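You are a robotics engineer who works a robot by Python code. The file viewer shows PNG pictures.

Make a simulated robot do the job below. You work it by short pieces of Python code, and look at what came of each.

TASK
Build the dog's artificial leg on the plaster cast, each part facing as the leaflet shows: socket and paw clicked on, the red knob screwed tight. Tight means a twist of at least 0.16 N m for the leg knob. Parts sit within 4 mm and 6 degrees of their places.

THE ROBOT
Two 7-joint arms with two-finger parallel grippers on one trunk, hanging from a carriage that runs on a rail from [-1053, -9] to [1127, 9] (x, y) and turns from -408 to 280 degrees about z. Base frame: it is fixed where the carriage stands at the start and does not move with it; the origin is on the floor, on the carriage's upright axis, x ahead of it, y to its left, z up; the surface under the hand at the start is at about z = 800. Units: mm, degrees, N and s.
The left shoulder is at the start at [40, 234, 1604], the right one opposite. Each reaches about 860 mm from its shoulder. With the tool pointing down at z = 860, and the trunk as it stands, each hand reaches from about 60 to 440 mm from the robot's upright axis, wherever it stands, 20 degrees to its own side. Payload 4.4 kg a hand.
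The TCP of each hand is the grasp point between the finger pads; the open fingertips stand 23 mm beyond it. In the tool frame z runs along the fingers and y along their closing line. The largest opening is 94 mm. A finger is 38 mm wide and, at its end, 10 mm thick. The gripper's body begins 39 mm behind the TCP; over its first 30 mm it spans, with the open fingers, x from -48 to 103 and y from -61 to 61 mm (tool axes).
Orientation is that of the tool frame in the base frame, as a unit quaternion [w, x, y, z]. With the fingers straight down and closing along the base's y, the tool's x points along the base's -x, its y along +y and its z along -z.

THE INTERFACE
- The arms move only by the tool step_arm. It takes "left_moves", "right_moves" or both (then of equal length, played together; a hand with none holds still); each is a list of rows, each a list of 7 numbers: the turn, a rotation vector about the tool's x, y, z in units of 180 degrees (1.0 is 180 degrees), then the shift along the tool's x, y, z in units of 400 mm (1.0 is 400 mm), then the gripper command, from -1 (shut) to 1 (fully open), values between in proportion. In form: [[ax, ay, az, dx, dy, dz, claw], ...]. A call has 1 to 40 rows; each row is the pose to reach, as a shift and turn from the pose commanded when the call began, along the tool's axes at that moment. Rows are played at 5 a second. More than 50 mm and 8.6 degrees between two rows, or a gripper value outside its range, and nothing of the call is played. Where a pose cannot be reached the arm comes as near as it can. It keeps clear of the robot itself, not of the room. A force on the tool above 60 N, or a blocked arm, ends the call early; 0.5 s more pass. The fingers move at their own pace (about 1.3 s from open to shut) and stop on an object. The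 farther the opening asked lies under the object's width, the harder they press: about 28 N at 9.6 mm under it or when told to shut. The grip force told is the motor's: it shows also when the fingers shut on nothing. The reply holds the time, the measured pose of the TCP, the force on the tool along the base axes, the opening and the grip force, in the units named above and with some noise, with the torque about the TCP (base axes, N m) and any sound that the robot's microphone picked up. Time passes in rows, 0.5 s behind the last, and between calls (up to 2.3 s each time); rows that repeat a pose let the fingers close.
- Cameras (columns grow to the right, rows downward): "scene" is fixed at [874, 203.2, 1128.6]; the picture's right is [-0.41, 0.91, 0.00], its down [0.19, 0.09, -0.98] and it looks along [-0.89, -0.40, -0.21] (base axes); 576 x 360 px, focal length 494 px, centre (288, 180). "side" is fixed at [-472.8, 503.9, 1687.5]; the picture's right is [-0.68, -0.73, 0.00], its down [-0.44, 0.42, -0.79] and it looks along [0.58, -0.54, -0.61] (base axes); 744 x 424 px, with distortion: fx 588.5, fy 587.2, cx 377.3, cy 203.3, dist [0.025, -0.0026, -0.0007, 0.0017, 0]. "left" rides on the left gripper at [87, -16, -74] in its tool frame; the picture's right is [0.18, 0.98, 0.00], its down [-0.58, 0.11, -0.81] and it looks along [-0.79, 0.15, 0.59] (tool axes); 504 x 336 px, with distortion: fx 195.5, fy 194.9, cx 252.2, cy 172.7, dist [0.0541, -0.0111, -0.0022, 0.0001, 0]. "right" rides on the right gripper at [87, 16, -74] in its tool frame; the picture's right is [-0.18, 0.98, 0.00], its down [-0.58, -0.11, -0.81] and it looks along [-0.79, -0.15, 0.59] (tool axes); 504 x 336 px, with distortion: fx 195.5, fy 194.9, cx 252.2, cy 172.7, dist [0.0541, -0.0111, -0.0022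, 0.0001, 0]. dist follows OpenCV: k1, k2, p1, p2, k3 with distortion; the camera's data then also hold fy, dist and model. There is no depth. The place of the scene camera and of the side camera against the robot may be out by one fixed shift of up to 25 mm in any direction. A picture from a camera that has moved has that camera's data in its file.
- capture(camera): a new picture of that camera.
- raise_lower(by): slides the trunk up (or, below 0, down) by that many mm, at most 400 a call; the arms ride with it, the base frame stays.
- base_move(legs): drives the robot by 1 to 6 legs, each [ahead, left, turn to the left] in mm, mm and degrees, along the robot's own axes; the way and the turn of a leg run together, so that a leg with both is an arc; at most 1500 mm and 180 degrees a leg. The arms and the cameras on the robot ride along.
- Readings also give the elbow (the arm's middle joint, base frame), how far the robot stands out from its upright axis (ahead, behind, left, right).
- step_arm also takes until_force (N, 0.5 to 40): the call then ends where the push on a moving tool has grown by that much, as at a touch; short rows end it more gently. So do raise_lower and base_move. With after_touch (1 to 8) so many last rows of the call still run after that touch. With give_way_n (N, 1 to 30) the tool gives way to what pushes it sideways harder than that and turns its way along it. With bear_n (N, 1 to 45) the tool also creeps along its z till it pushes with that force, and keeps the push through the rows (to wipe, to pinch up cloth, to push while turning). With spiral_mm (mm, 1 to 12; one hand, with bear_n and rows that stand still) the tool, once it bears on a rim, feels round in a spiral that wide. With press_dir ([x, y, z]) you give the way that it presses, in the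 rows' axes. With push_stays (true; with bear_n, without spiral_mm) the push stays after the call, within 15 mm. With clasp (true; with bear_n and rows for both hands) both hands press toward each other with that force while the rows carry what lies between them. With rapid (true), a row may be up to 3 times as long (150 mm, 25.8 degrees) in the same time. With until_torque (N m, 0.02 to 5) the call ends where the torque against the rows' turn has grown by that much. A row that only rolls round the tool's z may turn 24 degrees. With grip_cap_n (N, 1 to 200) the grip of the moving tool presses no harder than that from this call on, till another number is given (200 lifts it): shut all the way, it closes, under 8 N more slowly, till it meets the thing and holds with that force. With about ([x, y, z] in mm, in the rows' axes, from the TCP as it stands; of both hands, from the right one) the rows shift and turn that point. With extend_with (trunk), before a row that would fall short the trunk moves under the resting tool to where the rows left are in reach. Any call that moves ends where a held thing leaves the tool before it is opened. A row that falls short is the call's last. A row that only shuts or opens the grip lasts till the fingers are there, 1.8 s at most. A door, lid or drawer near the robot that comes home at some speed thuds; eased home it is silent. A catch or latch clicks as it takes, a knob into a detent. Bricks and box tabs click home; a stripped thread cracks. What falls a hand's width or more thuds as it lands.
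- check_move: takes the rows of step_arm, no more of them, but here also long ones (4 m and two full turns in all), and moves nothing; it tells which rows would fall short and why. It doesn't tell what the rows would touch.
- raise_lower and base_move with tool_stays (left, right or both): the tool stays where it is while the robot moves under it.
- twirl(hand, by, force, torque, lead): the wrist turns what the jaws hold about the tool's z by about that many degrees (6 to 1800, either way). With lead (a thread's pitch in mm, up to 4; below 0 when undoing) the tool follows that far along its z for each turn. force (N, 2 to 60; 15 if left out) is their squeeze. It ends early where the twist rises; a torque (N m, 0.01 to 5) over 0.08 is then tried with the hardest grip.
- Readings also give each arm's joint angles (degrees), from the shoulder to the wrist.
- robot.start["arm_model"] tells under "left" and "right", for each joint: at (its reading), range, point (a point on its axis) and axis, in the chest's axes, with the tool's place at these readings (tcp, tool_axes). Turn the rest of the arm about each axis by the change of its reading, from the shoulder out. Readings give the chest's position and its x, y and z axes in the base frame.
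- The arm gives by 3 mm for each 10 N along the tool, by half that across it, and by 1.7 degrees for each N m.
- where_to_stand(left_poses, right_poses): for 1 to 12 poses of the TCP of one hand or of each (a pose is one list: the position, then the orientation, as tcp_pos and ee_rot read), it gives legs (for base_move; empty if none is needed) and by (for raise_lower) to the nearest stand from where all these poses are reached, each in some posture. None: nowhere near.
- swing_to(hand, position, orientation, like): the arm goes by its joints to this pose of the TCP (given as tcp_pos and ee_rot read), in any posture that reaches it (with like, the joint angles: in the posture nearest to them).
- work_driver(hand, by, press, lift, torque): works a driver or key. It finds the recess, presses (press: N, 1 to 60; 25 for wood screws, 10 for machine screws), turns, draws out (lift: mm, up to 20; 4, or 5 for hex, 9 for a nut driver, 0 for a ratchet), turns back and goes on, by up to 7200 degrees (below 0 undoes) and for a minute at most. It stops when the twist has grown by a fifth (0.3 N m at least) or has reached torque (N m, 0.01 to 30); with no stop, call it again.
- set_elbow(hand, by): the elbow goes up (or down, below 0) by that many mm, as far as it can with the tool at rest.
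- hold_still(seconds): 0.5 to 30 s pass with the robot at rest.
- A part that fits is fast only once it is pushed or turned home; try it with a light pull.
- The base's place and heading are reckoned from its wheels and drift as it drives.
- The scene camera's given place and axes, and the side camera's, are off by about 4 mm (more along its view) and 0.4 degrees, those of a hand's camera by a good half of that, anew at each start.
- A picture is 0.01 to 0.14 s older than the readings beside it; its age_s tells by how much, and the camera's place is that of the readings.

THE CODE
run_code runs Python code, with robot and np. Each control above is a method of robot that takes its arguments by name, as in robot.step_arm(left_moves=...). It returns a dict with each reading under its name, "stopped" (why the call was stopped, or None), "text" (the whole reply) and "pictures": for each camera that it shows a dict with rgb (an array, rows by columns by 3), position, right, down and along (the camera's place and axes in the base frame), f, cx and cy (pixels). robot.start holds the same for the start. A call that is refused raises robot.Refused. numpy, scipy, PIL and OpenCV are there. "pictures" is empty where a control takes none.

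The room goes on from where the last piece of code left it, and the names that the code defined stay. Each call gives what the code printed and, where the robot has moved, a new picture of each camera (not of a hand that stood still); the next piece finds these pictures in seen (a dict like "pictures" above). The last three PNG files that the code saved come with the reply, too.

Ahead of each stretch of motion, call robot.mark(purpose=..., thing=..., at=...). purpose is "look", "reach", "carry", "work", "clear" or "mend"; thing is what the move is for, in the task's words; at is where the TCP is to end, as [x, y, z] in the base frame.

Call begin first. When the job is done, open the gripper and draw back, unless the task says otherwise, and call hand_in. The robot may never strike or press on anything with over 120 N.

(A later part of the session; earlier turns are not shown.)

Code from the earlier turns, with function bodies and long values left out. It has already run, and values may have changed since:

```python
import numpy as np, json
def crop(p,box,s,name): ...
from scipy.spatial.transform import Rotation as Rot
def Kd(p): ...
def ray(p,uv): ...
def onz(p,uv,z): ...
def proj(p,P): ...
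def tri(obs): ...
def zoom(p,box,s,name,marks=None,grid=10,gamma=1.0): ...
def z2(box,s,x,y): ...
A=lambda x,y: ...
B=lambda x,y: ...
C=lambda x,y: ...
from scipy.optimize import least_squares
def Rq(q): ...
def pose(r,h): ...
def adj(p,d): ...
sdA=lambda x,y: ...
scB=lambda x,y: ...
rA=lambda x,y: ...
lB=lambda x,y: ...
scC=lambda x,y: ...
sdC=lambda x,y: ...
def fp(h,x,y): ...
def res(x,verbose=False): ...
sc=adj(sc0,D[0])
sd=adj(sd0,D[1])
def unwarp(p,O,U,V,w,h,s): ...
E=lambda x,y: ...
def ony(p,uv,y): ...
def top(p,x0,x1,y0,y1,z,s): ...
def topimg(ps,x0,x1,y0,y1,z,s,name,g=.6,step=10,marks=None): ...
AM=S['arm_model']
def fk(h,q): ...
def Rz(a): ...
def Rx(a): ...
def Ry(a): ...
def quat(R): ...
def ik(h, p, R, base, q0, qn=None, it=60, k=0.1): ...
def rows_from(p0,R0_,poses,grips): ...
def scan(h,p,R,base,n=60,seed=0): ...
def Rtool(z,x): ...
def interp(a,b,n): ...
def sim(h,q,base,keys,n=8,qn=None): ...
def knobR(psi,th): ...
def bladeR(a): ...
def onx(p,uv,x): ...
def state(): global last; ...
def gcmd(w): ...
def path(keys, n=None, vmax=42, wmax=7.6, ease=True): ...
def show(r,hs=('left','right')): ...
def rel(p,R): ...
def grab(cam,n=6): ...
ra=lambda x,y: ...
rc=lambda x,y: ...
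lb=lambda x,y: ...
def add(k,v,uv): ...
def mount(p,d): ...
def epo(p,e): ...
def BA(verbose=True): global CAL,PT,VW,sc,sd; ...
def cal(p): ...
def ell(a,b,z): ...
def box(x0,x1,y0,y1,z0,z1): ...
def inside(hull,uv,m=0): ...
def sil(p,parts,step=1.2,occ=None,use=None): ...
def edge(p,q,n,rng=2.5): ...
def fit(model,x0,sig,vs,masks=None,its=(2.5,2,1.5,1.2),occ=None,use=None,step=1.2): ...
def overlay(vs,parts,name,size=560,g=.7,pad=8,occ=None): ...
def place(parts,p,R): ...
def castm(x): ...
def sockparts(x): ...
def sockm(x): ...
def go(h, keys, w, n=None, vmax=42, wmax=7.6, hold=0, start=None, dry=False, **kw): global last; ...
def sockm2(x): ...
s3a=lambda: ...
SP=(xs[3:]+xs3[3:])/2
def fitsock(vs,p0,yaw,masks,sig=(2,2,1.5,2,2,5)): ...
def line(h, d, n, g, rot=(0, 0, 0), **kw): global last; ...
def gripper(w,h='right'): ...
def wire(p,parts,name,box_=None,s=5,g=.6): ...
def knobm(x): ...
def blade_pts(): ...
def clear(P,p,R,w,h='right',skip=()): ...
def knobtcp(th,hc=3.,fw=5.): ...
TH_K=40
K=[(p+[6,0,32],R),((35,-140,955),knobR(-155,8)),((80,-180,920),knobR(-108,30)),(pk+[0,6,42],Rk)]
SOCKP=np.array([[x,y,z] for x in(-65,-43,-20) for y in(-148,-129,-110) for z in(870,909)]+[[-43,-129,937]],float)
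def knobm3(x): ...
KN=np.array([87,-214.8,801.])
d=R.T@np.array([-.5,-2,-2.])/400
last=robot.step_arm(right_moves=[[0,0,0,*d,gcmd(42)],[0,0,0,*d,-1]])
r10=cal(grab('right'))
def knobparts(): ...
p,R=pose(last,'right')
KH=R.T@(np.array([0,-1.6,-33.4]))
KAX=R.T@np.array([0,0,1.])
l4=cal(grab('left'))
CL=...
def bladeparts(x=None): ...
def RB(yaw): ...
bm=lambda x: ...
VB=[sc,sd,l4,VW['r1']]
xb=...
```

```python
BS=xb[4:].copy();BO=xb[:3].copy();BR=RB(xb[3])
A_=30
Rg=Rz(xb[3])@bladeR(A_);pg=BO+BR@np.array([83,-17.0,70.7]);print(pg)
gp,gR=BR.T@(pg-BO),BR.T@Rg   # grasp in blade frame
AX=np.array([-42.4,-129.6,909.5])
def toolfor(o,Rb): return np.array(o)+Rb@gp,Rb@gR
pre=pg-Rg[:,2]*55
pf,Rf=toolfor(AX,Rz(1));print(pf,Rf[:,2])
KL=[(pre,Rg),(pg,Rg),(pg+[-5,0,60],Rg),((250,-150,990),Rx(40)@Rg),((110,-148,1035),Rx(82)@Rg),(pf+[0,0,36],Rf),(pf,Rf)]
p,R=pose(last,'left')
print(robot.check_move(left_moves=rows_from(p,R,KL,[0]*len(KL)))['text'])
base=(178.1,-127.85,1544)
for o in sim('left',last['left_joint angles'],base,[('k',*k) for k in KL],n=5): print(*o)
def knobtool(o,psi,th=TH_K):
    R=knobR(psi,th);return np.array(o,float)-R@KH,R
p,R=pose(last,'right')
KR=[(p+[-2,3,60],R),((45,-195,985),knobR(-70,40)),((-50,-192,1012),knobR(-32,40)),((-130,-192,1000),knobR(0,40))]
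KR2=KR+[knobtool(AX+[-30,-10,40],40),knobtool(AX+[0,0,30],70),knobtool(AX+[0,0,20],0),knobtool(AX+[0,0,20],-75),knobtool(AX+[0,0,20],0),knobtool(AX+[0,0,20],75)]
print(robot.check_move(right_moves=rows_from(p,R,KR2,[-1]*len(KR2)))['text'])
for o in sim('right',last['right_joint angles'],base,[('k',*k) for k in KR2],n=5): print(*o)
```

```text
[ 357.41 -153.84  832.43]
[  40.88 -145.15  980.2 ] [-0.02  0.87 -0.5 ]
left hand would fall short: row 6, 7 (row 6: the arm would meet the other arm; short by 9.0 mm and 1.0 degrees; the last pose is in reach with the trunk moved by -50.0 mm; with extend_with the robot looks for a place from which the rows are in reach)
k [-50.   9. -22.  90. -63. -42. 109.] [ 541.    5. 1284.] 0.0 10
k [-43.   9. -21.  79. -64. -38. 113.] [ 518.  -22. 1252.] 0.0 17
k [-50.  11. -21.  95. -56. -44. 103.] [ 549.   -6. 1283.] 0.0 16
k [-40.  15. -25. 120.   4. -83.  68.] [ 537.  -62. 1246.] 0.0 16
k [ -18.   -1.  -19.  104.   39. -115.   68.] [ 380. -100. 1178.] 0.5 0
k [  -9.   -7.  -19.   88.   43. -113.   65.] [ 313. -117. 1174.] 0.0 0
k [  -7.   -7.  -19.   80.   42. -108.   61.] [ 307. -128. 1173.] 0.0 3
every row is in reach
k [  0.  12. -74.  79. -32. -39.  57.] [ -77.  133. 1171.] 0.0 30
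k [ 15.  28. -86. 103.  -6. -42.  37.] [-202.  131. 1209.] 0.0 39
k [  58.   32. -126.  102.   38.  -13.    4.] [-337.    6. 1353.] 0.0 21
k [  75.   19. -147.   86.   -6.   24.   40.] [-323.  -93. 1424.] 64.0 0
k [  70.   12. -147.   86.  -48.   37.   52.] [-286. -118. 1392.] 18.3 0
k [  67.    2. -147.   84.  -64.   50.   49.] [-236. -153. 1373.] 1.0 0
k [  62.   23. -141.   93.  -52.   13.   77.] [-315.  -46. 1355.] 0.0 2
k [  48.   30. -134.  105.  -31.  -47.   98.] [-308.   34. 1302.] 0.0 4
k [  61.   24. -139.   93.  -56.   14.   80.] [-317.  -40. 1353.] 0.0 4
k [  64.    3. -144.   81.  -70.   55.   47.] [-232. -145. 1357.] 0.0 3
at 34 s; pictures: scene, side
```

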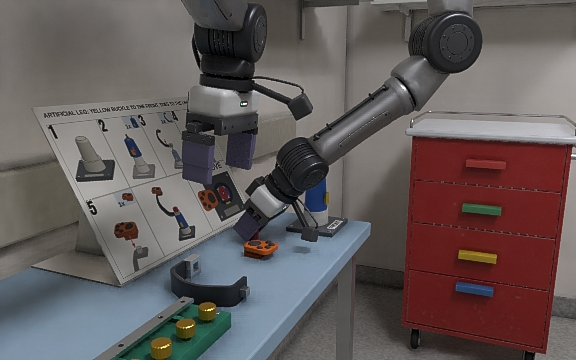

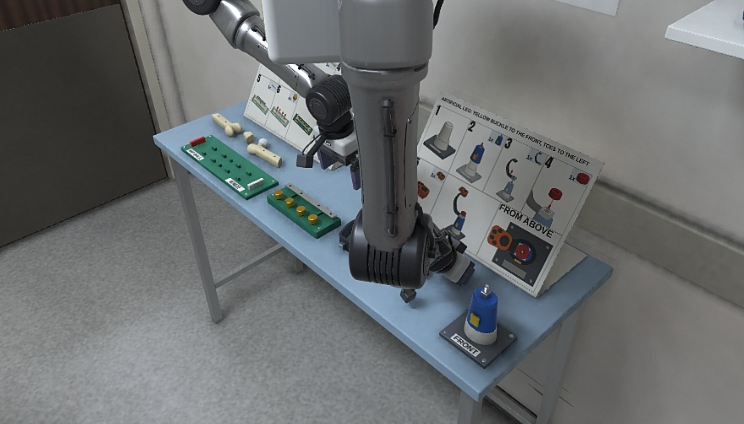

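```python
for o in sim('right',[-13.8,5.9,-30.9,91.3,-2.0,-76.1,83.4],base,[('k',*k) for k in K],n=5): print(*o)
print('real [-1.1, 10.7, -71.9, 74.4, -35.8, -34.9, 59.8] elb [-65.4, 136.1, 1170.6]')
def ik_sw(h,p,R,base,q0,elb):
    # posture with elbow nearest to elb
    Rb=Rz(base[1]);o=np.array([base[0],0,base[2]]);pc=Rb.T@(np.array(p)-o);Rc=Rb.T@R;ec=Rb.T@(np.array(elb)-o);rg=np.array(AM[h]['range'])
    def f(q):
        t,Rt,P,_=fk(h,q);return np.r_[t-pc,300*Rot.from_matrix(Rc@Rt.T).as_rotvec(),(P[3]-ec)*.01]
    s=least_squares(f,np.clip(q0,rg[:,0]+.1,rg[:,1]-.1),bounds=(rg[:,0],rg[:,1]));t,Rt,P,_=fk(h,s.x)
    return s.x,np.linalg.norm(s.fun[:6]),Rb@P[3]+o
for elb in[(-60,150,1170),(-150,150,1190)]:
    q=np.array(last['right_joint angles'])
    for ps in(-75,-50,-25,0,25,50,75):
        q,e,E_=ik_sw('right',*knobtool(AX+[0,0,20],ps),base,q,elb);print(elb,ps,q.round(),round(e,1),E_.round())
```

```text
k [-16.   6. -31.  98.  -3. -82.  84.] [  -6.  186. 1176.] 0.0 29
k [-15.   7. -47. 100. -14. -83.  75.] [  -1.  186. 1177.] 0.0 30
k [ -6.  11. -68.  88. -28. -58.  59.] [ -52.  161. 1172.] 0.0 31
k [ -0.  11. -73.  75. -35. -36.  60.] [ -69.  133. 1171.] 0.0 34
real [-1.1, 10.7, -71.9, 74.4, -35.8, -34.9, 59.8] elb [-65.4, 136.1, 1170.6]
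(-60, 150, 1170) -75 [-23.  21. -31. 105.  23. -37. -29.] 0.0 [ -55.  276. 1207.]
(-60, 150, 1170) -50 [-22.  15. -22. 102.  44. -56. -70.] 0.0 [ -36.  251. 1195.]
(-60, 150, 1170) -25 [-16.  12. -19.  98.  47. -77. -92.] 0.0 [ -40.  212. 1182.]
(-60, 150, 1170) 0 [ -10.   10.  -21.   93.   44.  -93. -109.] 0.0 [ -54.  171. 1174.]
(-60, 150, 1170) 25 [  -4.    8.  -25.   88.   37. -106. -126.] 0.0 [ -64.  133. 1170.]
(-60, 150, 1170) 50 [   0.    6.  -31.   83.   27. -114. -145.] 0.0 [ -66.  103. 1170.]
(-60, 150, 1170) 75 [   9.   11.  -51.   81.   32. -115. -153.] 0.0 [-117.   78. 1180.]
(-150, 150, 1190) -75 [ -3.  38. -64. 105.  -0. -31.  21.] 0.0 [-194.  239. 1230.]
(-150, 150, 1190) -50 [ -6.  34. -51. 102.  44. -37. -43.] 0.0 [-173.  243. 1221.]
(-150, 150, 1190) -25 [ -5.  29. -43.  98.  59. -58. -77.] 0.0 [-158.  219. 1206.]
(-150, 150, 1190) 0 [ -0.  25. -42.  93.  59. -78. -97.] 0.0 [-152.  179. 1194.]
(-150, 150, 1190) 25 [   5.   20.  -45.   88.   55.  -93. -114.] 0.0 [-149.  137. 1188.]
(-150, 150, 1190) 50 [   9.   16.  -49.   83.   47. -105. -132.] 0.0 [-142.  100. 1185.]
(-150, 150, 1190) 75 [  11.   12.  -55.   81.   36. -114. -150.] 0.0 [-130.   75. 1183.]
at 34 s; pictures: none, as the robot has not moved
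```

```python
def fkw(h,q,base):
    t,R,P,_=fk(h,q);Rb=Rz(base[1]);o=np.array([base[0],0,base[2]]);return Rb@t+o,Rb@R,P@Rb.T+o
p,R=pose(last,'right')
lift=[(p+[-2,3,55],R),((62,-198,985),knobR(-88,40))]
ql=sim('right',last['right_joint angles'],base,[('k',*k) for k in lift],n=5)[-1];print(ql);ql=ql[1]
park=((-130,-192,1000),knobR(0,40))
qp,e,E_=ik_sw('right',*park,base,[0,25,-42,93,59,-78,-97],(-190,130,1200));print(qp,e,E_)
for t in np.linspace(0,1,9):
    a,b,P=fkw('right',ql+(qp-ql)*t,base);print(a.round(),b[:,2],P[3].round(),clear(SOCKP,a,b,30),(a+b@KH).round())
ks=[knobtool(AX+[-30,-10,40],40),knobtool(AX+[0,0,30],70)]+[knobtool(AX+[0,0,20],ps) for ps in(0,-70,0,70,0,-70,0,70)]
for o in sim('right',qp,base,[('k',*k) for k in ks],n=10): print(*o)
```

```text
('k', array([  3.,  22., -76., 102., -21., -51.,  48.]), array([-132.,  161., 1185.]), np.float64(0.0), 37)
[  10.52   23.23  -37.17   85.74   64.96  -86.84 -100.18] 0.0009049697128442124 [-188.89  122.2  1202.88]
[  58. -197.  983.] [ 0.02 -0.64 -0.76] [-136.  160. 1186.] (83.7, 6) [  58. -199.  949.]
[  19. -199.  964.] [-0.02 -0.52 -0.85] [-143.  155. 1188.] (59.6, 1) [  14. -196.  931.]
[ -15. -197.  951.] [-0.02 -0.39 -0.92] [-149.  149. 1189.] (40.1, 0) [ -23. -190.  919.]
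[ -44. -193.  943.] [ 0.02 -0.26 -0.96] [-156.  144. 1191.] (26.3, 0) [ -53. -184.  913.]
[ -67. -189.  942.] [ 0.11 -0.15 -0.98] [-162.  139. 1193.] (17.1, 0) [ -77. -178.  912.]
[ -86. -186.  947.] [ 0.22 -0.06 -0.97] [-169.  135. 1195.] (22.1, 0) [ -96. -176.  917.]
[-102. -186.  958.] [ 0.36 -0.01 -0.93] [-176.  130. 1197.] (39.6, 0) [-109. -177.  927.]
[-116. -188.  976.] [ 0.5   0.01 -0.87] [-182.  126. 1200.] (62.8, 0) [-119. -183.  943.]
[-130. -192. 1000.] [ 0.64 -0.   -0.77] [-189.  122. 1203.] (89.9, 0) [-128. -192.  967.]
k [  15.   23.  -54.   86.   60.  -99. -121.] [-193.  102. 1205.] 0.0 16
k [  20.   18.  -69.   84.   53. -106. -137.] [-185.   61. 1205.] 0.0 9
k [ -1.  24. -41.  93.  58. -79. -98.] [-146.  180. 1193.] 0.0 11
k [-28.   9. -17. 104.  33. -47. -55.] [  17.  260. 1202.] 0.0 32
k [ -0.  25. -43.  93.  60. -77. -97.] [-154.  179. 1195.] 0.0 36
k [  21.   18.  -70.   81.   54. -103. -137.] [-186.   56. 1206.] 0.0 12
k [ -0.  25. -43.  93.  60. -77. -97.] [-155.  179. 1195.] 0.0 13
k [-27.  11. -19. 104.  33. -46. -53.] [   7.  264. 1202.] 0.0 34
k [  1.  26. -45.  93.  61. -76. -96.] [-163.  178. 1198.] 0.0 38
k [  22.   18.  -72.   81.   55. -102. -137.] [-191.   53. 1209.] 0.0 13
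at 34 s; pictures: none, as the robot has not moved
```

```python
p,R=pose(last,'right')
KR=[(p+[-1,2,40],knobR(-90,36)),((55,-200,940),knobR(-72,14)),((-25,-196,990),knobR(-42,5)),((-95,-193,1002),knobR(-14,22)),park]
gr=path([(p,R)]+KR,vmax=34);print(len(gr))
for o,a in zip(sim('right',last['right_joint angles'],base,[('k',*k) for k in gr],n=1),gr): print(*o,clear(SOCKP,*a,30))
```

```text
17
k [  1.   7. -72.  66. -36. -32.  62.] [ -55.  112. 1169.] 0.0 30 (57.3, 6)
k [  2.  10. -75.  75. -26. -39.  54.] [ -74.  117. 1171.] 0.0 33 (54.7, 6)
k [  6.  13. -79.  82. -12. -48.  43.] [-104.  109. 1175.] 0.0 36 (54.6, 8)
k [ 11.  15. -81.  88.  -1. -56.  35.] [-129.   97. 1182.] 0.0 38 (59.7, 6)
k [ 15.  16. -83.  91.   8. -63.  29.] [-151.   83. 1189.] 0.0 39 (67.0, 3)
k [ 18.  18. -85.  95.  15. -67.  22.] [-172.   72. 1198.] 0.0 41 (63.1, 1)
k [ 22.  20. -86.  98.  21. -70.  15.] [-197.   63. 1210.] 0.0 43 (60.0, 1)
k [ 27.  23. -88. 100.  26. -72.   7.] [-221.   56. 1224.] 0.0 43 (57.9, 0)
k [ 30.  24. -90. 101.  31. -73.  -0.] [-241.   48. 1239.] 0.0 42 (54.9, 0)
k [ 33.  27. -91. 102.  36. -69.  -9.] [-261.   52. 1253.] 0.0 42 (48.8, 0)
k [ 35.  31. -91. 102.  41. -63. -19.] [-280.   59. 1267.] 0.0 42 (51.6, 0)
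k [ 38.  33. -92. 102.  48. -58. -30.] [-296.   64. 1282.] 0.0 42 (60.3, 0)
k [ 40.  35. -94. 100.  56. -53. -43.] [-309.   67. 1295.] 0.0 44 (68.4, 0)
k [ 42.  37. -94.  97.  68. -49. -58.] [-318.   67. 1305.] 0.0 47 (74.7, 0)
k [ 43.  37. -94.  92.  83. -48. -75.] [-322.   67. 1310.] 0.0 52 (81.4, 0)
k [ 43.  37. -93.  88.  93. -51. -88.] [-321.   66. 1309.] 0.0 54 (87.1, 0)
k [ 42.  37. -92.  86.  98. -53. -95.] [-319.   66. 1307.] 0.0 55 (89.9, 0)
at 34 s; pictures: none, as the robot has not moved
```

```python
pL,RL=pose(last,'left');pR,RR=pose(last,'right')
gl=path([(pL,RL),(pre,Rg)],n=len(gr))
rowsL=rows_from(pL,RL,gl,[gcmd(94 if i<4 else 30) for i in range(len(gl))]);rowsR=rows_from(pR,RR,gr,[-1]*len(gr))
print(robot.check_move(left_moves=rowsL,right_moves=rowsR)['text'])
robot.mark(purpose='reach',thing='blade',at=list(map(float,pg)))
last=robot.step_arm(left_moves=rowsL,right_moves=rowsR);show(last)
p,R=pose(last,'left')
print(robot.check_move(left_moves=rows_from(p,R,KL[1:],[0]*len(KL)))['text'])
```

```text
every row is in reach
t 37.6 stopped: None
left [ 359.  -126.2  879.8] z [ 0.01 -0.5  -0.87] x [-0.02  0.87 -0.5 ] F [-0.7, -0.3, -0.1] T [-0.01, 0.0, 0.01] w 30.3 0.1 
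   q [-50.0, 10.3, -23.0, 90.4, -62.1, -42.8, 109.0] elb [545.3, 2.4, 1283.7]
right [-130.2 -192.4  998.3] z [ 0.65 -0.   -0.76] x [-0.76  0.   -0.65] F [-0.2, -0.2, 0.4] T [-0.01, 0.0, 0.01] w 30.1 27.7 
   q [41.1, 36.2, -90.2, 84.9, 97.2, -53.5, -95.1] elb [-317.2, 65.2, 1298.6]
  > left joints allow a turn about the tool's z of: [350.0, -80.0]
  > right joints allow a turn about the tool's z of: [300.0, -70.0]
every row is in reach
at 38 s; pictures: scene, right, left, side
```

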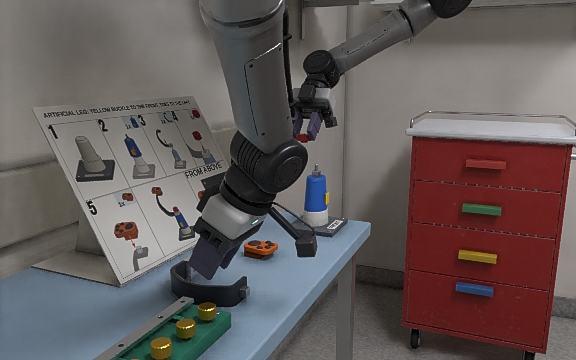

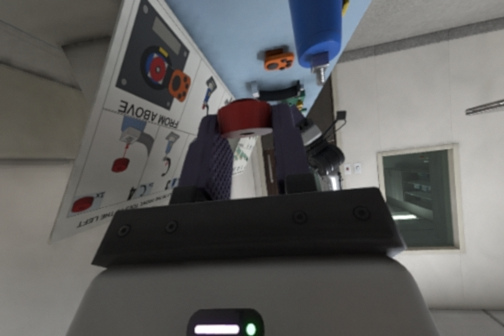

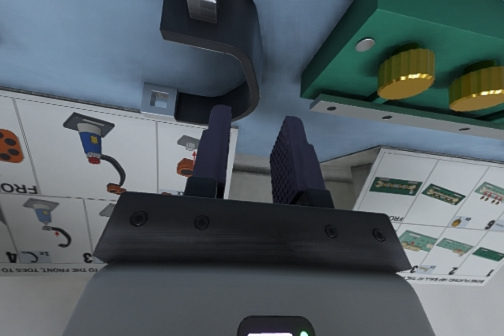

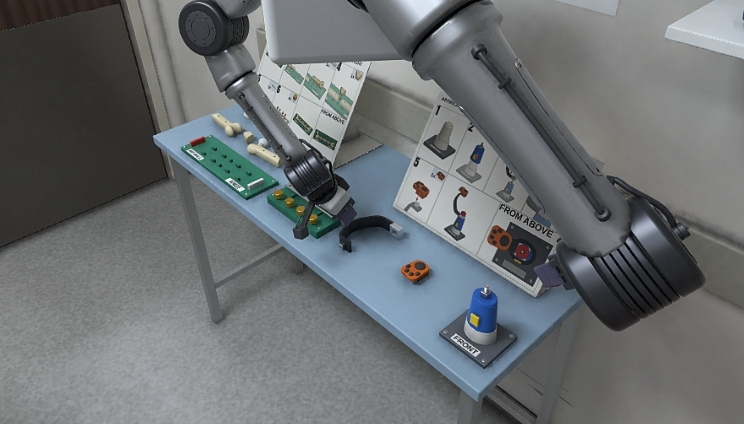

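```python
l11=cal(grab('left'));r11=cal(grab('right'));sc11=cal(grab('scene'));sd11=cal(grab('side'))
def bpose(x,R0_): return Rot.from_rotvec(np.radians(x[3:6])).as_matrix()@R0_
bm2=lambda x:place(bladeparts(BS),x[:3],bpose(x,BR))
x=fit(bm2,[*BO,0,0,0],[2,2,1,.3,.3,1],[l11],masks=[lambda q:q[1]<102 or q[0]<200 or q[0]>240],its=(3,2,1.5));xl=x
overlay([l11],bm2(x),'a.png',size=900,g=.6)
xS,parts=fitsock([sc11,sd11,r11],[-42.4,-129.6,840.5],1,[lambda q:q[1]<205,None,None],sig=(2,2,1,.5,.5,3))
overlay([sc11,sd11,r11],parts,'b.png',size=500)
zoom(r11,(290,35,350,95),15,'c.png',gamma=.7)
```

```text
fit [ 278.31 -226.13  817.06    0.49    0.55   -0.03] n,med [(303, 0.2)]
fit [ -42.21 -128.75  840.98    0.25   -0.39    2.34] n,med [(105, 0.27), (165, 0.22), (210, 0.36)]
at 38 s; pictures: a.png, b.png, c.png
```

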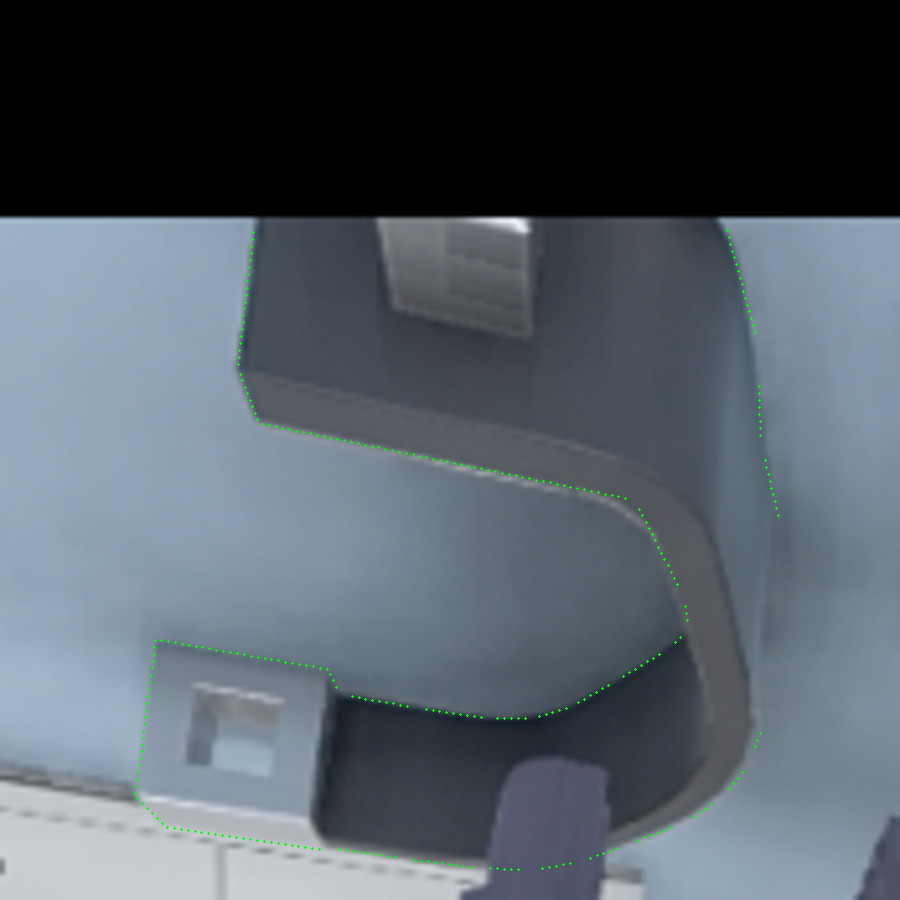

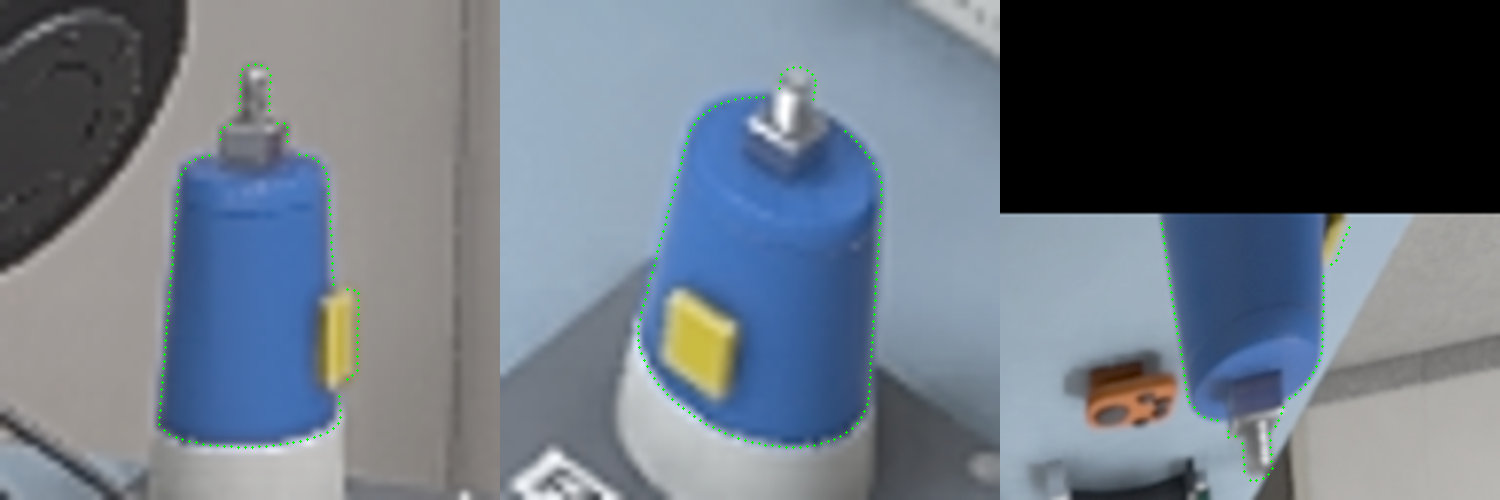

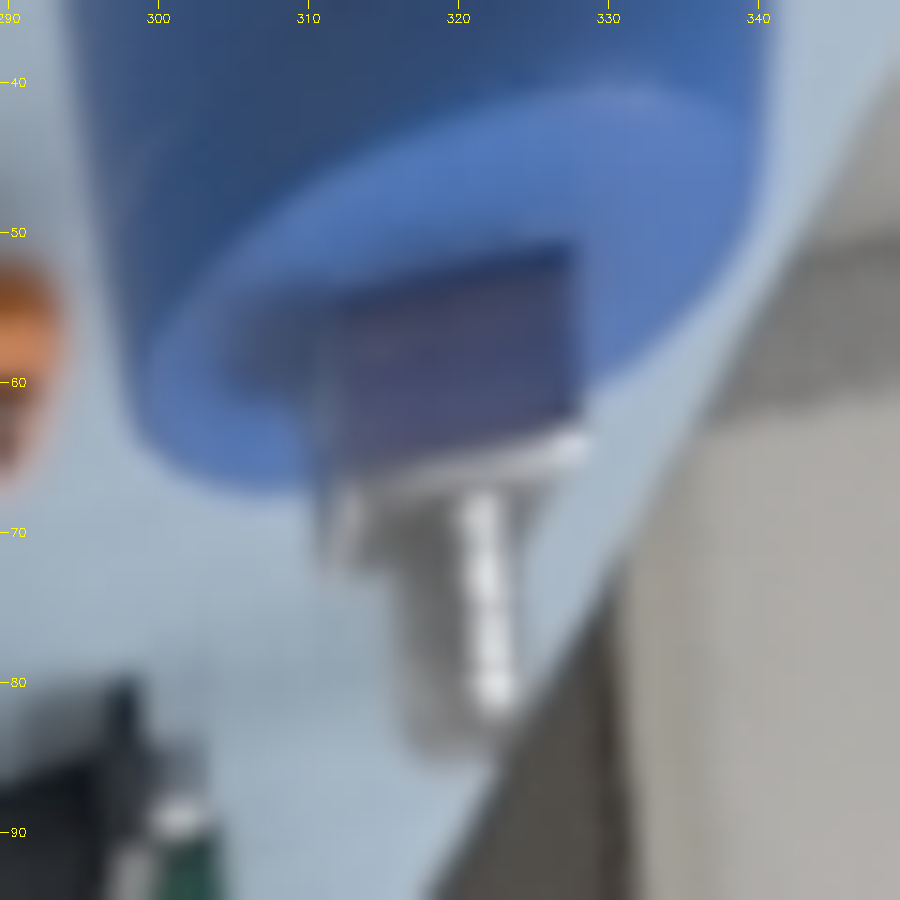

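```python
pg2=pg+[1.4,1.0,0.8]
robot.mark(purpose='reach',thing='blade',at=list(map(float,pg2)))
go('left',[(pg2,Rg)],30,vmax=13)
l12=cal(grab('left',3))
wire(l12,place(bladeparts(BS),xl[:3],BR),'a.png',box_=[120,20,340,210],s=5)
```

```text
t 39.2 stopped: None
left [ 357.9 -153.3  835.3] z [ 0.02 -0.5  -0.87] x [-0.03  0.87 -0.5 ] F [0.1, 0.0, -0.1] T [0.01, 0.03, 0.02] w 30.3 0.1 
   q [-43.0, 9.5, -21.5, 79.9, -62.6, -38.8, 112.4] elb [519.8, -21.0, 1252.3]
  > left joints allow a turn about the tool's z of: [350.0, -70.0]
at 39 s; pictures: scene, left, side, a.png
```

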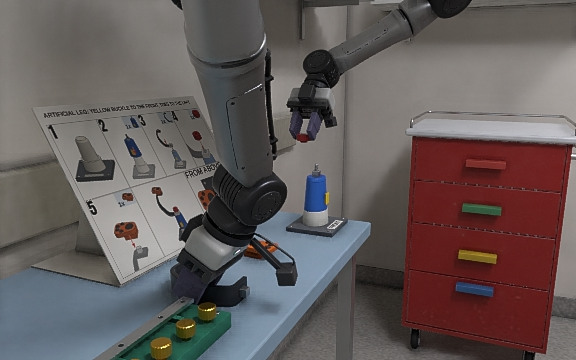

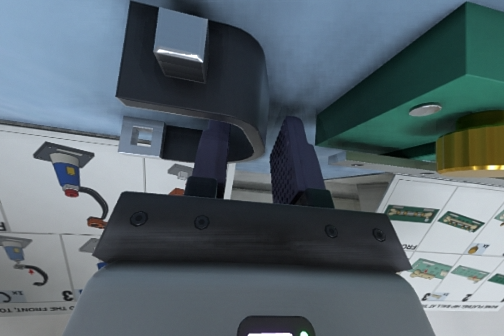

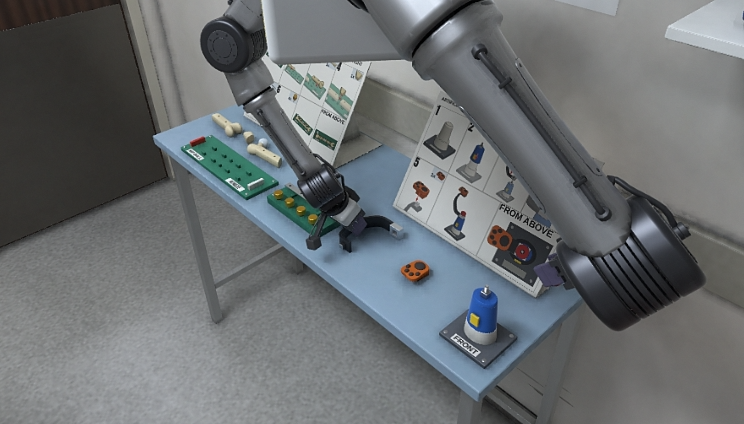

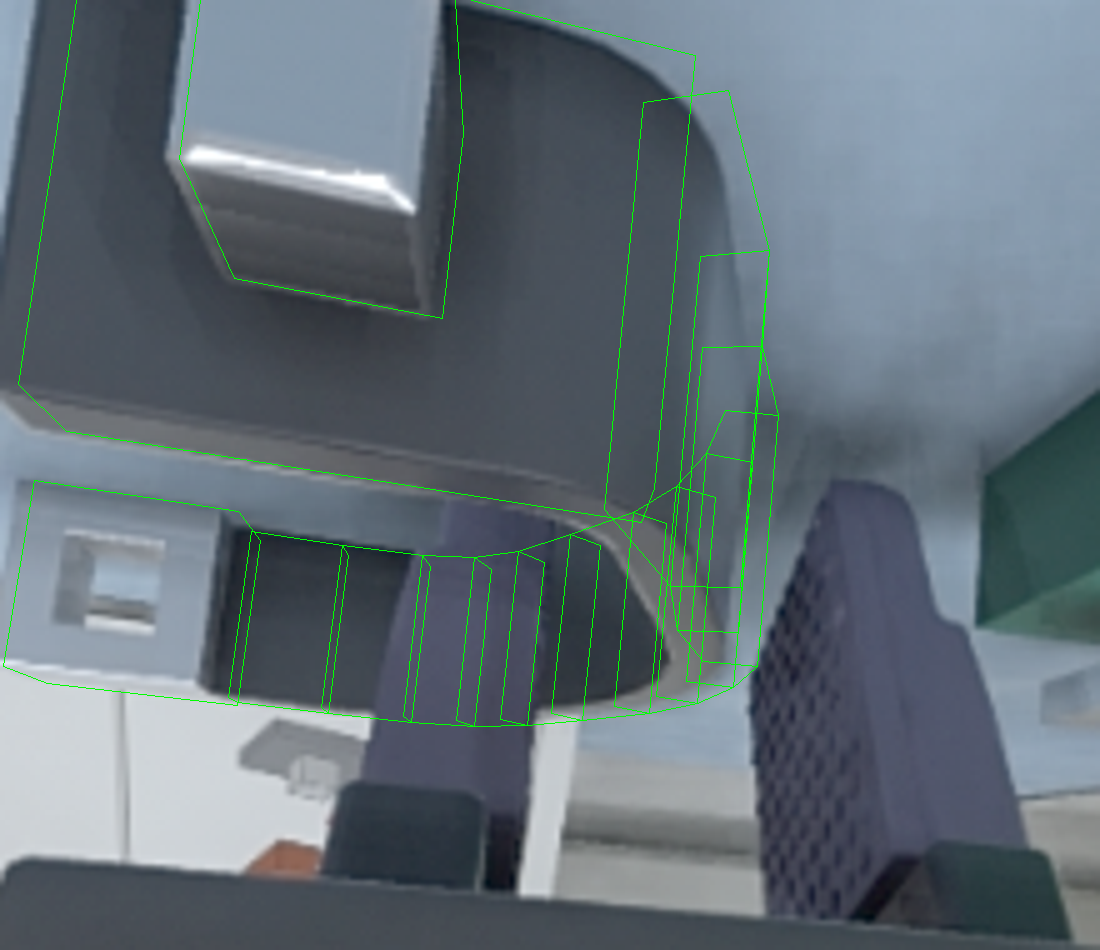

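```python
p,R=pose(last,'left');d=R.T@np.array([-.3,-.5,-1.8])/400
robot.mark(purpose='reach',thing='blade',at=[357.6,-153.8,833.5])
last=robot.step_arm(left_moves=[[0,0,0,*d,gcmd(22)],[0,0,0,*d,-1]]);show(last,('left',))
l13=cal(grab('left'));sc13=cal(grab('scene'));sd13=cal(grab('side'))
zoom(l13,(105,0,285,200),5,'a.png',gamma=.6)
x=fit(bm2,[*BO,0,0,0],[2,2,1,1.5,1.5,2],[sd13],masks=[lambda q:q[0]>372],its=(2,1.5))
overlay([sd13,sc13],bm2(x),'b.png',size=600,g=.6)
```

```text
t 40.3 stopped: None
left [ 355.9 -154.   833.2] z [ 0.02 -0.5  -0.86] x [-0.03  0.86 -0.51] F [0.3, 0.6, 1.2] T [0.01, 0.03, -0.05] w 11.0 28.2 
   q [-42.6, 9.1, -21.4, 79.1, -63.7, -38.9, 113.1] elb [517.0, -20.9, 1254.4]
  > left joints allow a turn about the tool's z of: [350.0, -70.0]
fit [ 275.73 -229.25  815.7     0.88    0.3     0.51] n,med [(46, 0.13)]
at 40 s; pictures: scene, left, side, a.png, b.png
```

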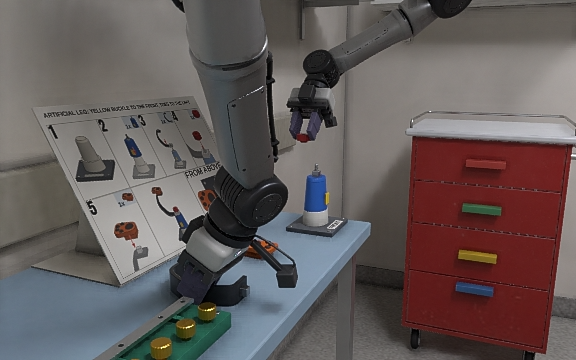

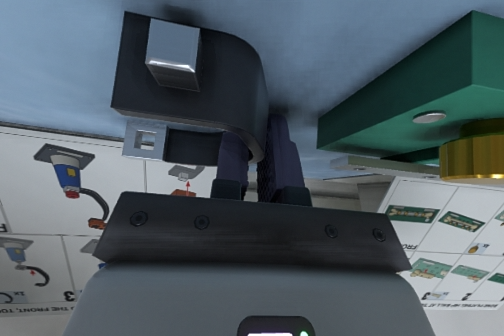

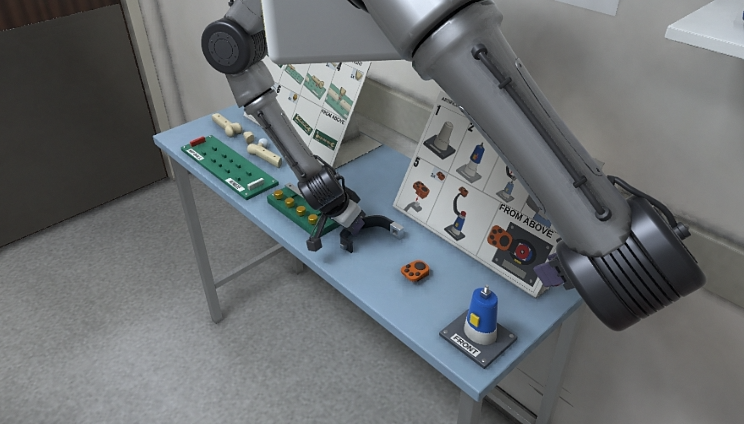

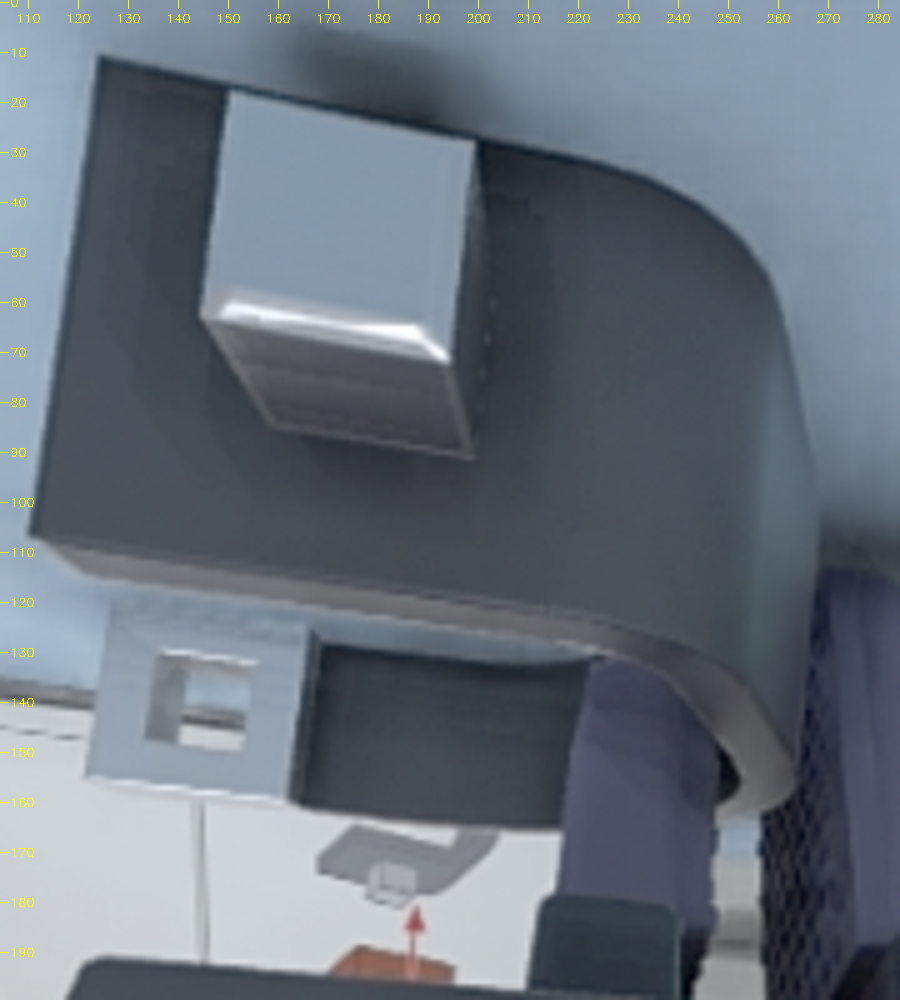

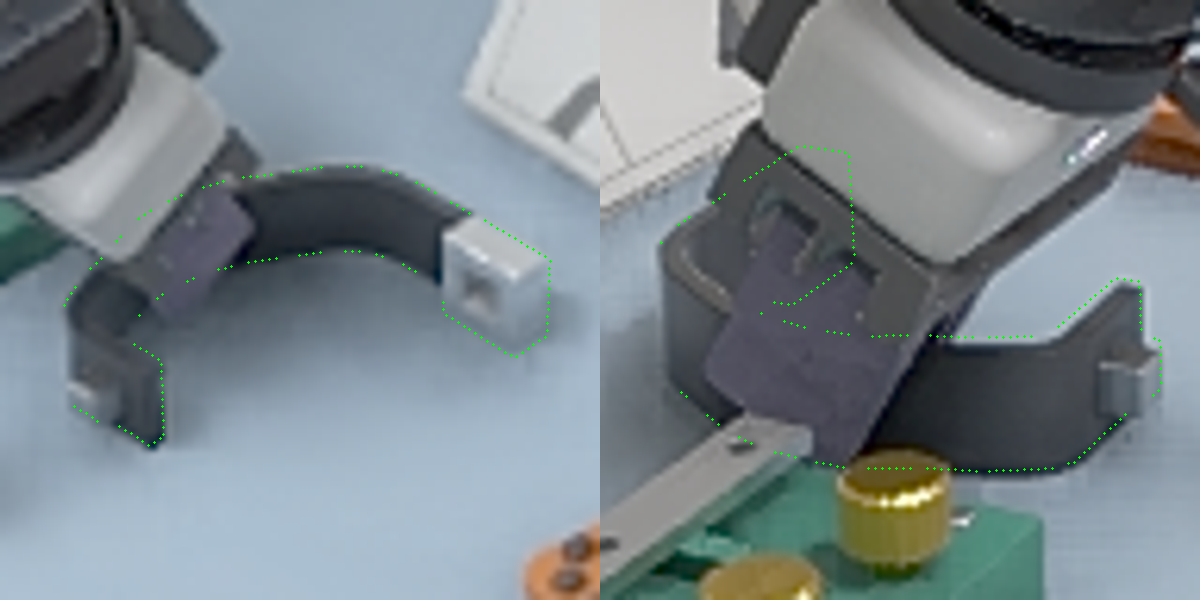

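```python
p,R=pose(last,'left')
ph,Rh=toolfor(AX+[0,0,38],Rz(1.2));ph=ph+[-1,0,0]
K=[(p+[-3,0,55],R),((280,-152,965),Rx(28)@Rg),((140,-148,1025),Rx(76)@Rg),(ph+[22,0,6],Rh),(ph,Rh)]
g=go('left',K,0,vmax=34,wmax=7,dry=True)
for o in sim('left',last['left_joint angles'],base,[('k',*k) for k in g[1::2]],n=2): print(*o)
```

```text
17 every row is in reach
k [-48.  11. -21.  91. -58. -43. 106.] [ 541.  -10. 1275.] 0.0 18
k [-50.  15. -23. 106. -34. -52.  86.] [ 567.  -21. 1289.] 0.0 16
k [-46.  17. -26. 116. -13. -67.  74.] [ 561.  -45. 1271.] 0.0 18
k [-40.  16. -25. 119.   3. -82.  68.] [ 538.  -64. 1246.] 0.0 23
k [-33.  13. -24. 119.  17. -95.  66.] [ 502.  -78. 1220.] 0.0 20
k [ -26.    7.  -22.  114.   30. -106.   66.] [ 451.  -89. 1196.] 0.0 9
k [ -18.    1.  -20.  104.   39. -112.   66.] [ 389. -100. 1179.] 0.0 3
k [ -11.   -6.  -19.   91.   44. -114.   66.] [ 325. -113. 1174.] 0.0 1
at 40 s; pictures: scene, side
```

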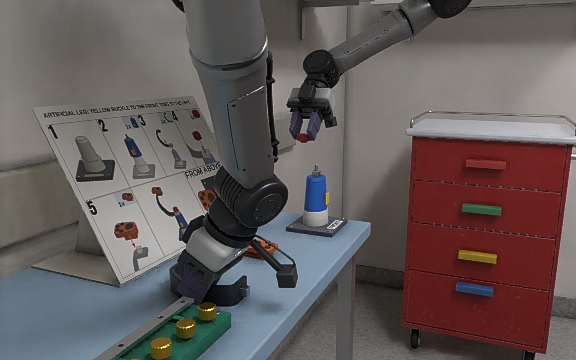

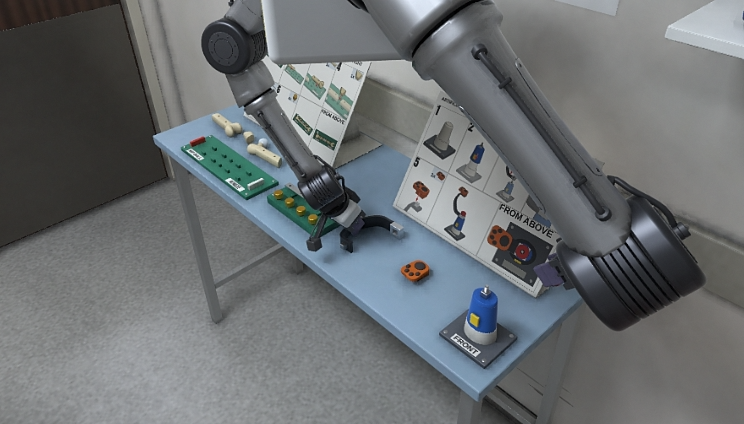

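```python
robot.mark(purpose='carry',thing='blade',at=list(map(float,ph)))
last=robot.raise_lower(by=40,tool_stays='right');show(last);print(last['chest position'])
base=(178.1,-127.85,last['chest position'][2])
if not last['stopped']:
    K=[((290,-152,955),Rx(24)@Rg),((140,-148,1025),Rx(76)@Rg),(ph+[22,0,6],Rh),(ph,Rh)]
    go('left',K,0,vmax=34,wmax=7)
```

```text
t 41.6 stopped: None
left [ 356.7 -154.2  871.7] z [ 0.02 -0.51 -0.86] x [-0.03  0.86 -0.51] F [0.1, 0.9, -1.1] T [-0.01, 0.01, 0.01] w 11.0 28.2 
   q [-42.4, 9.5, -21.9, 78.9, -63.6, -39.2, 113.6] elb [517.6, -23.9, 1289.1]
right [-130.1 -192.4  998.4] z [ 0.64 -0.   -0.76] x [-0.76  0.   -0.64] F [-0.4, -0.3, 0.4] T [-0.03, -0.01, 0.05] w 30.1 27.9 
   q [38.5, 32.4, -90.0, 76.2, 99.0, -52.6, -101.4] elb [-296.7, 55.8, 1323.2]
[177.4, 1.1, 1583.6]
t 45.1 stopped: None
left [  41.  -147.  1018.9] z [-0.02  0.87 -0.5 ] x [-0.01  0.5   0.87] F [-0.2, -0.5, -1.0] T [0.02, -0.01, -0.01] w 11.0 27.9 
   q [-4.0, 0.5, -28.6, 79.8, 53.6, -101.1, 66.6] elb [328.0, -164.1, 1207.2]
  > left joints allow a turn about the tool's z of: [240.0, -90.0]
at 45 s; pictures: scene, left, side
```

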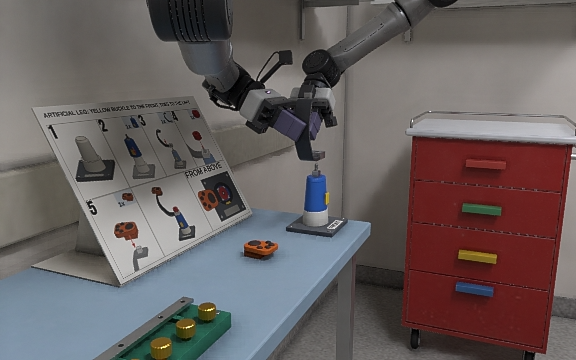

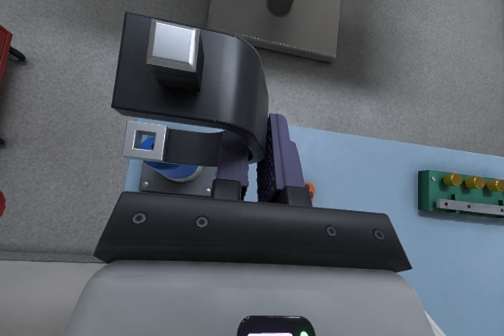

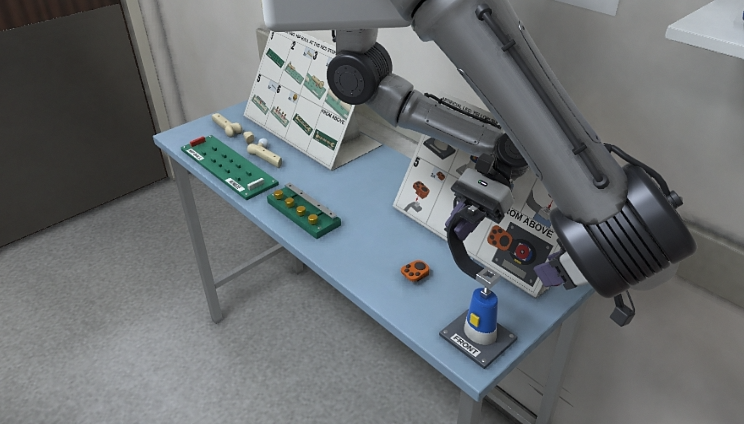

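```python
l14=cal(grab('left'));r14=cal(grab('right'));sc14=cal(grab('scene',8));sd14=cal(grab('side',8))
bm3=lambda x:place(bladeparts(BS),x[:3],bpose(x,np.eye(3)))
x0=[*(AX+[0,0,38]),0,0,1.2]
overlay([sc14,sd14,r14,l14],bm3(x0)+place(sockparts(SP),[-42.3,-129.3,840.7],Rz(1.2))[1:3],'a.png',size=650,g=.6)
zoom(r14,(285,35,365,135),11,'b.png',gamma=.6)
zoom(l14,(115,110,215,200),11,'c.png',gamma=.7)
```

```text
at 45 s; pictures: a.png, b.png, c.png
```

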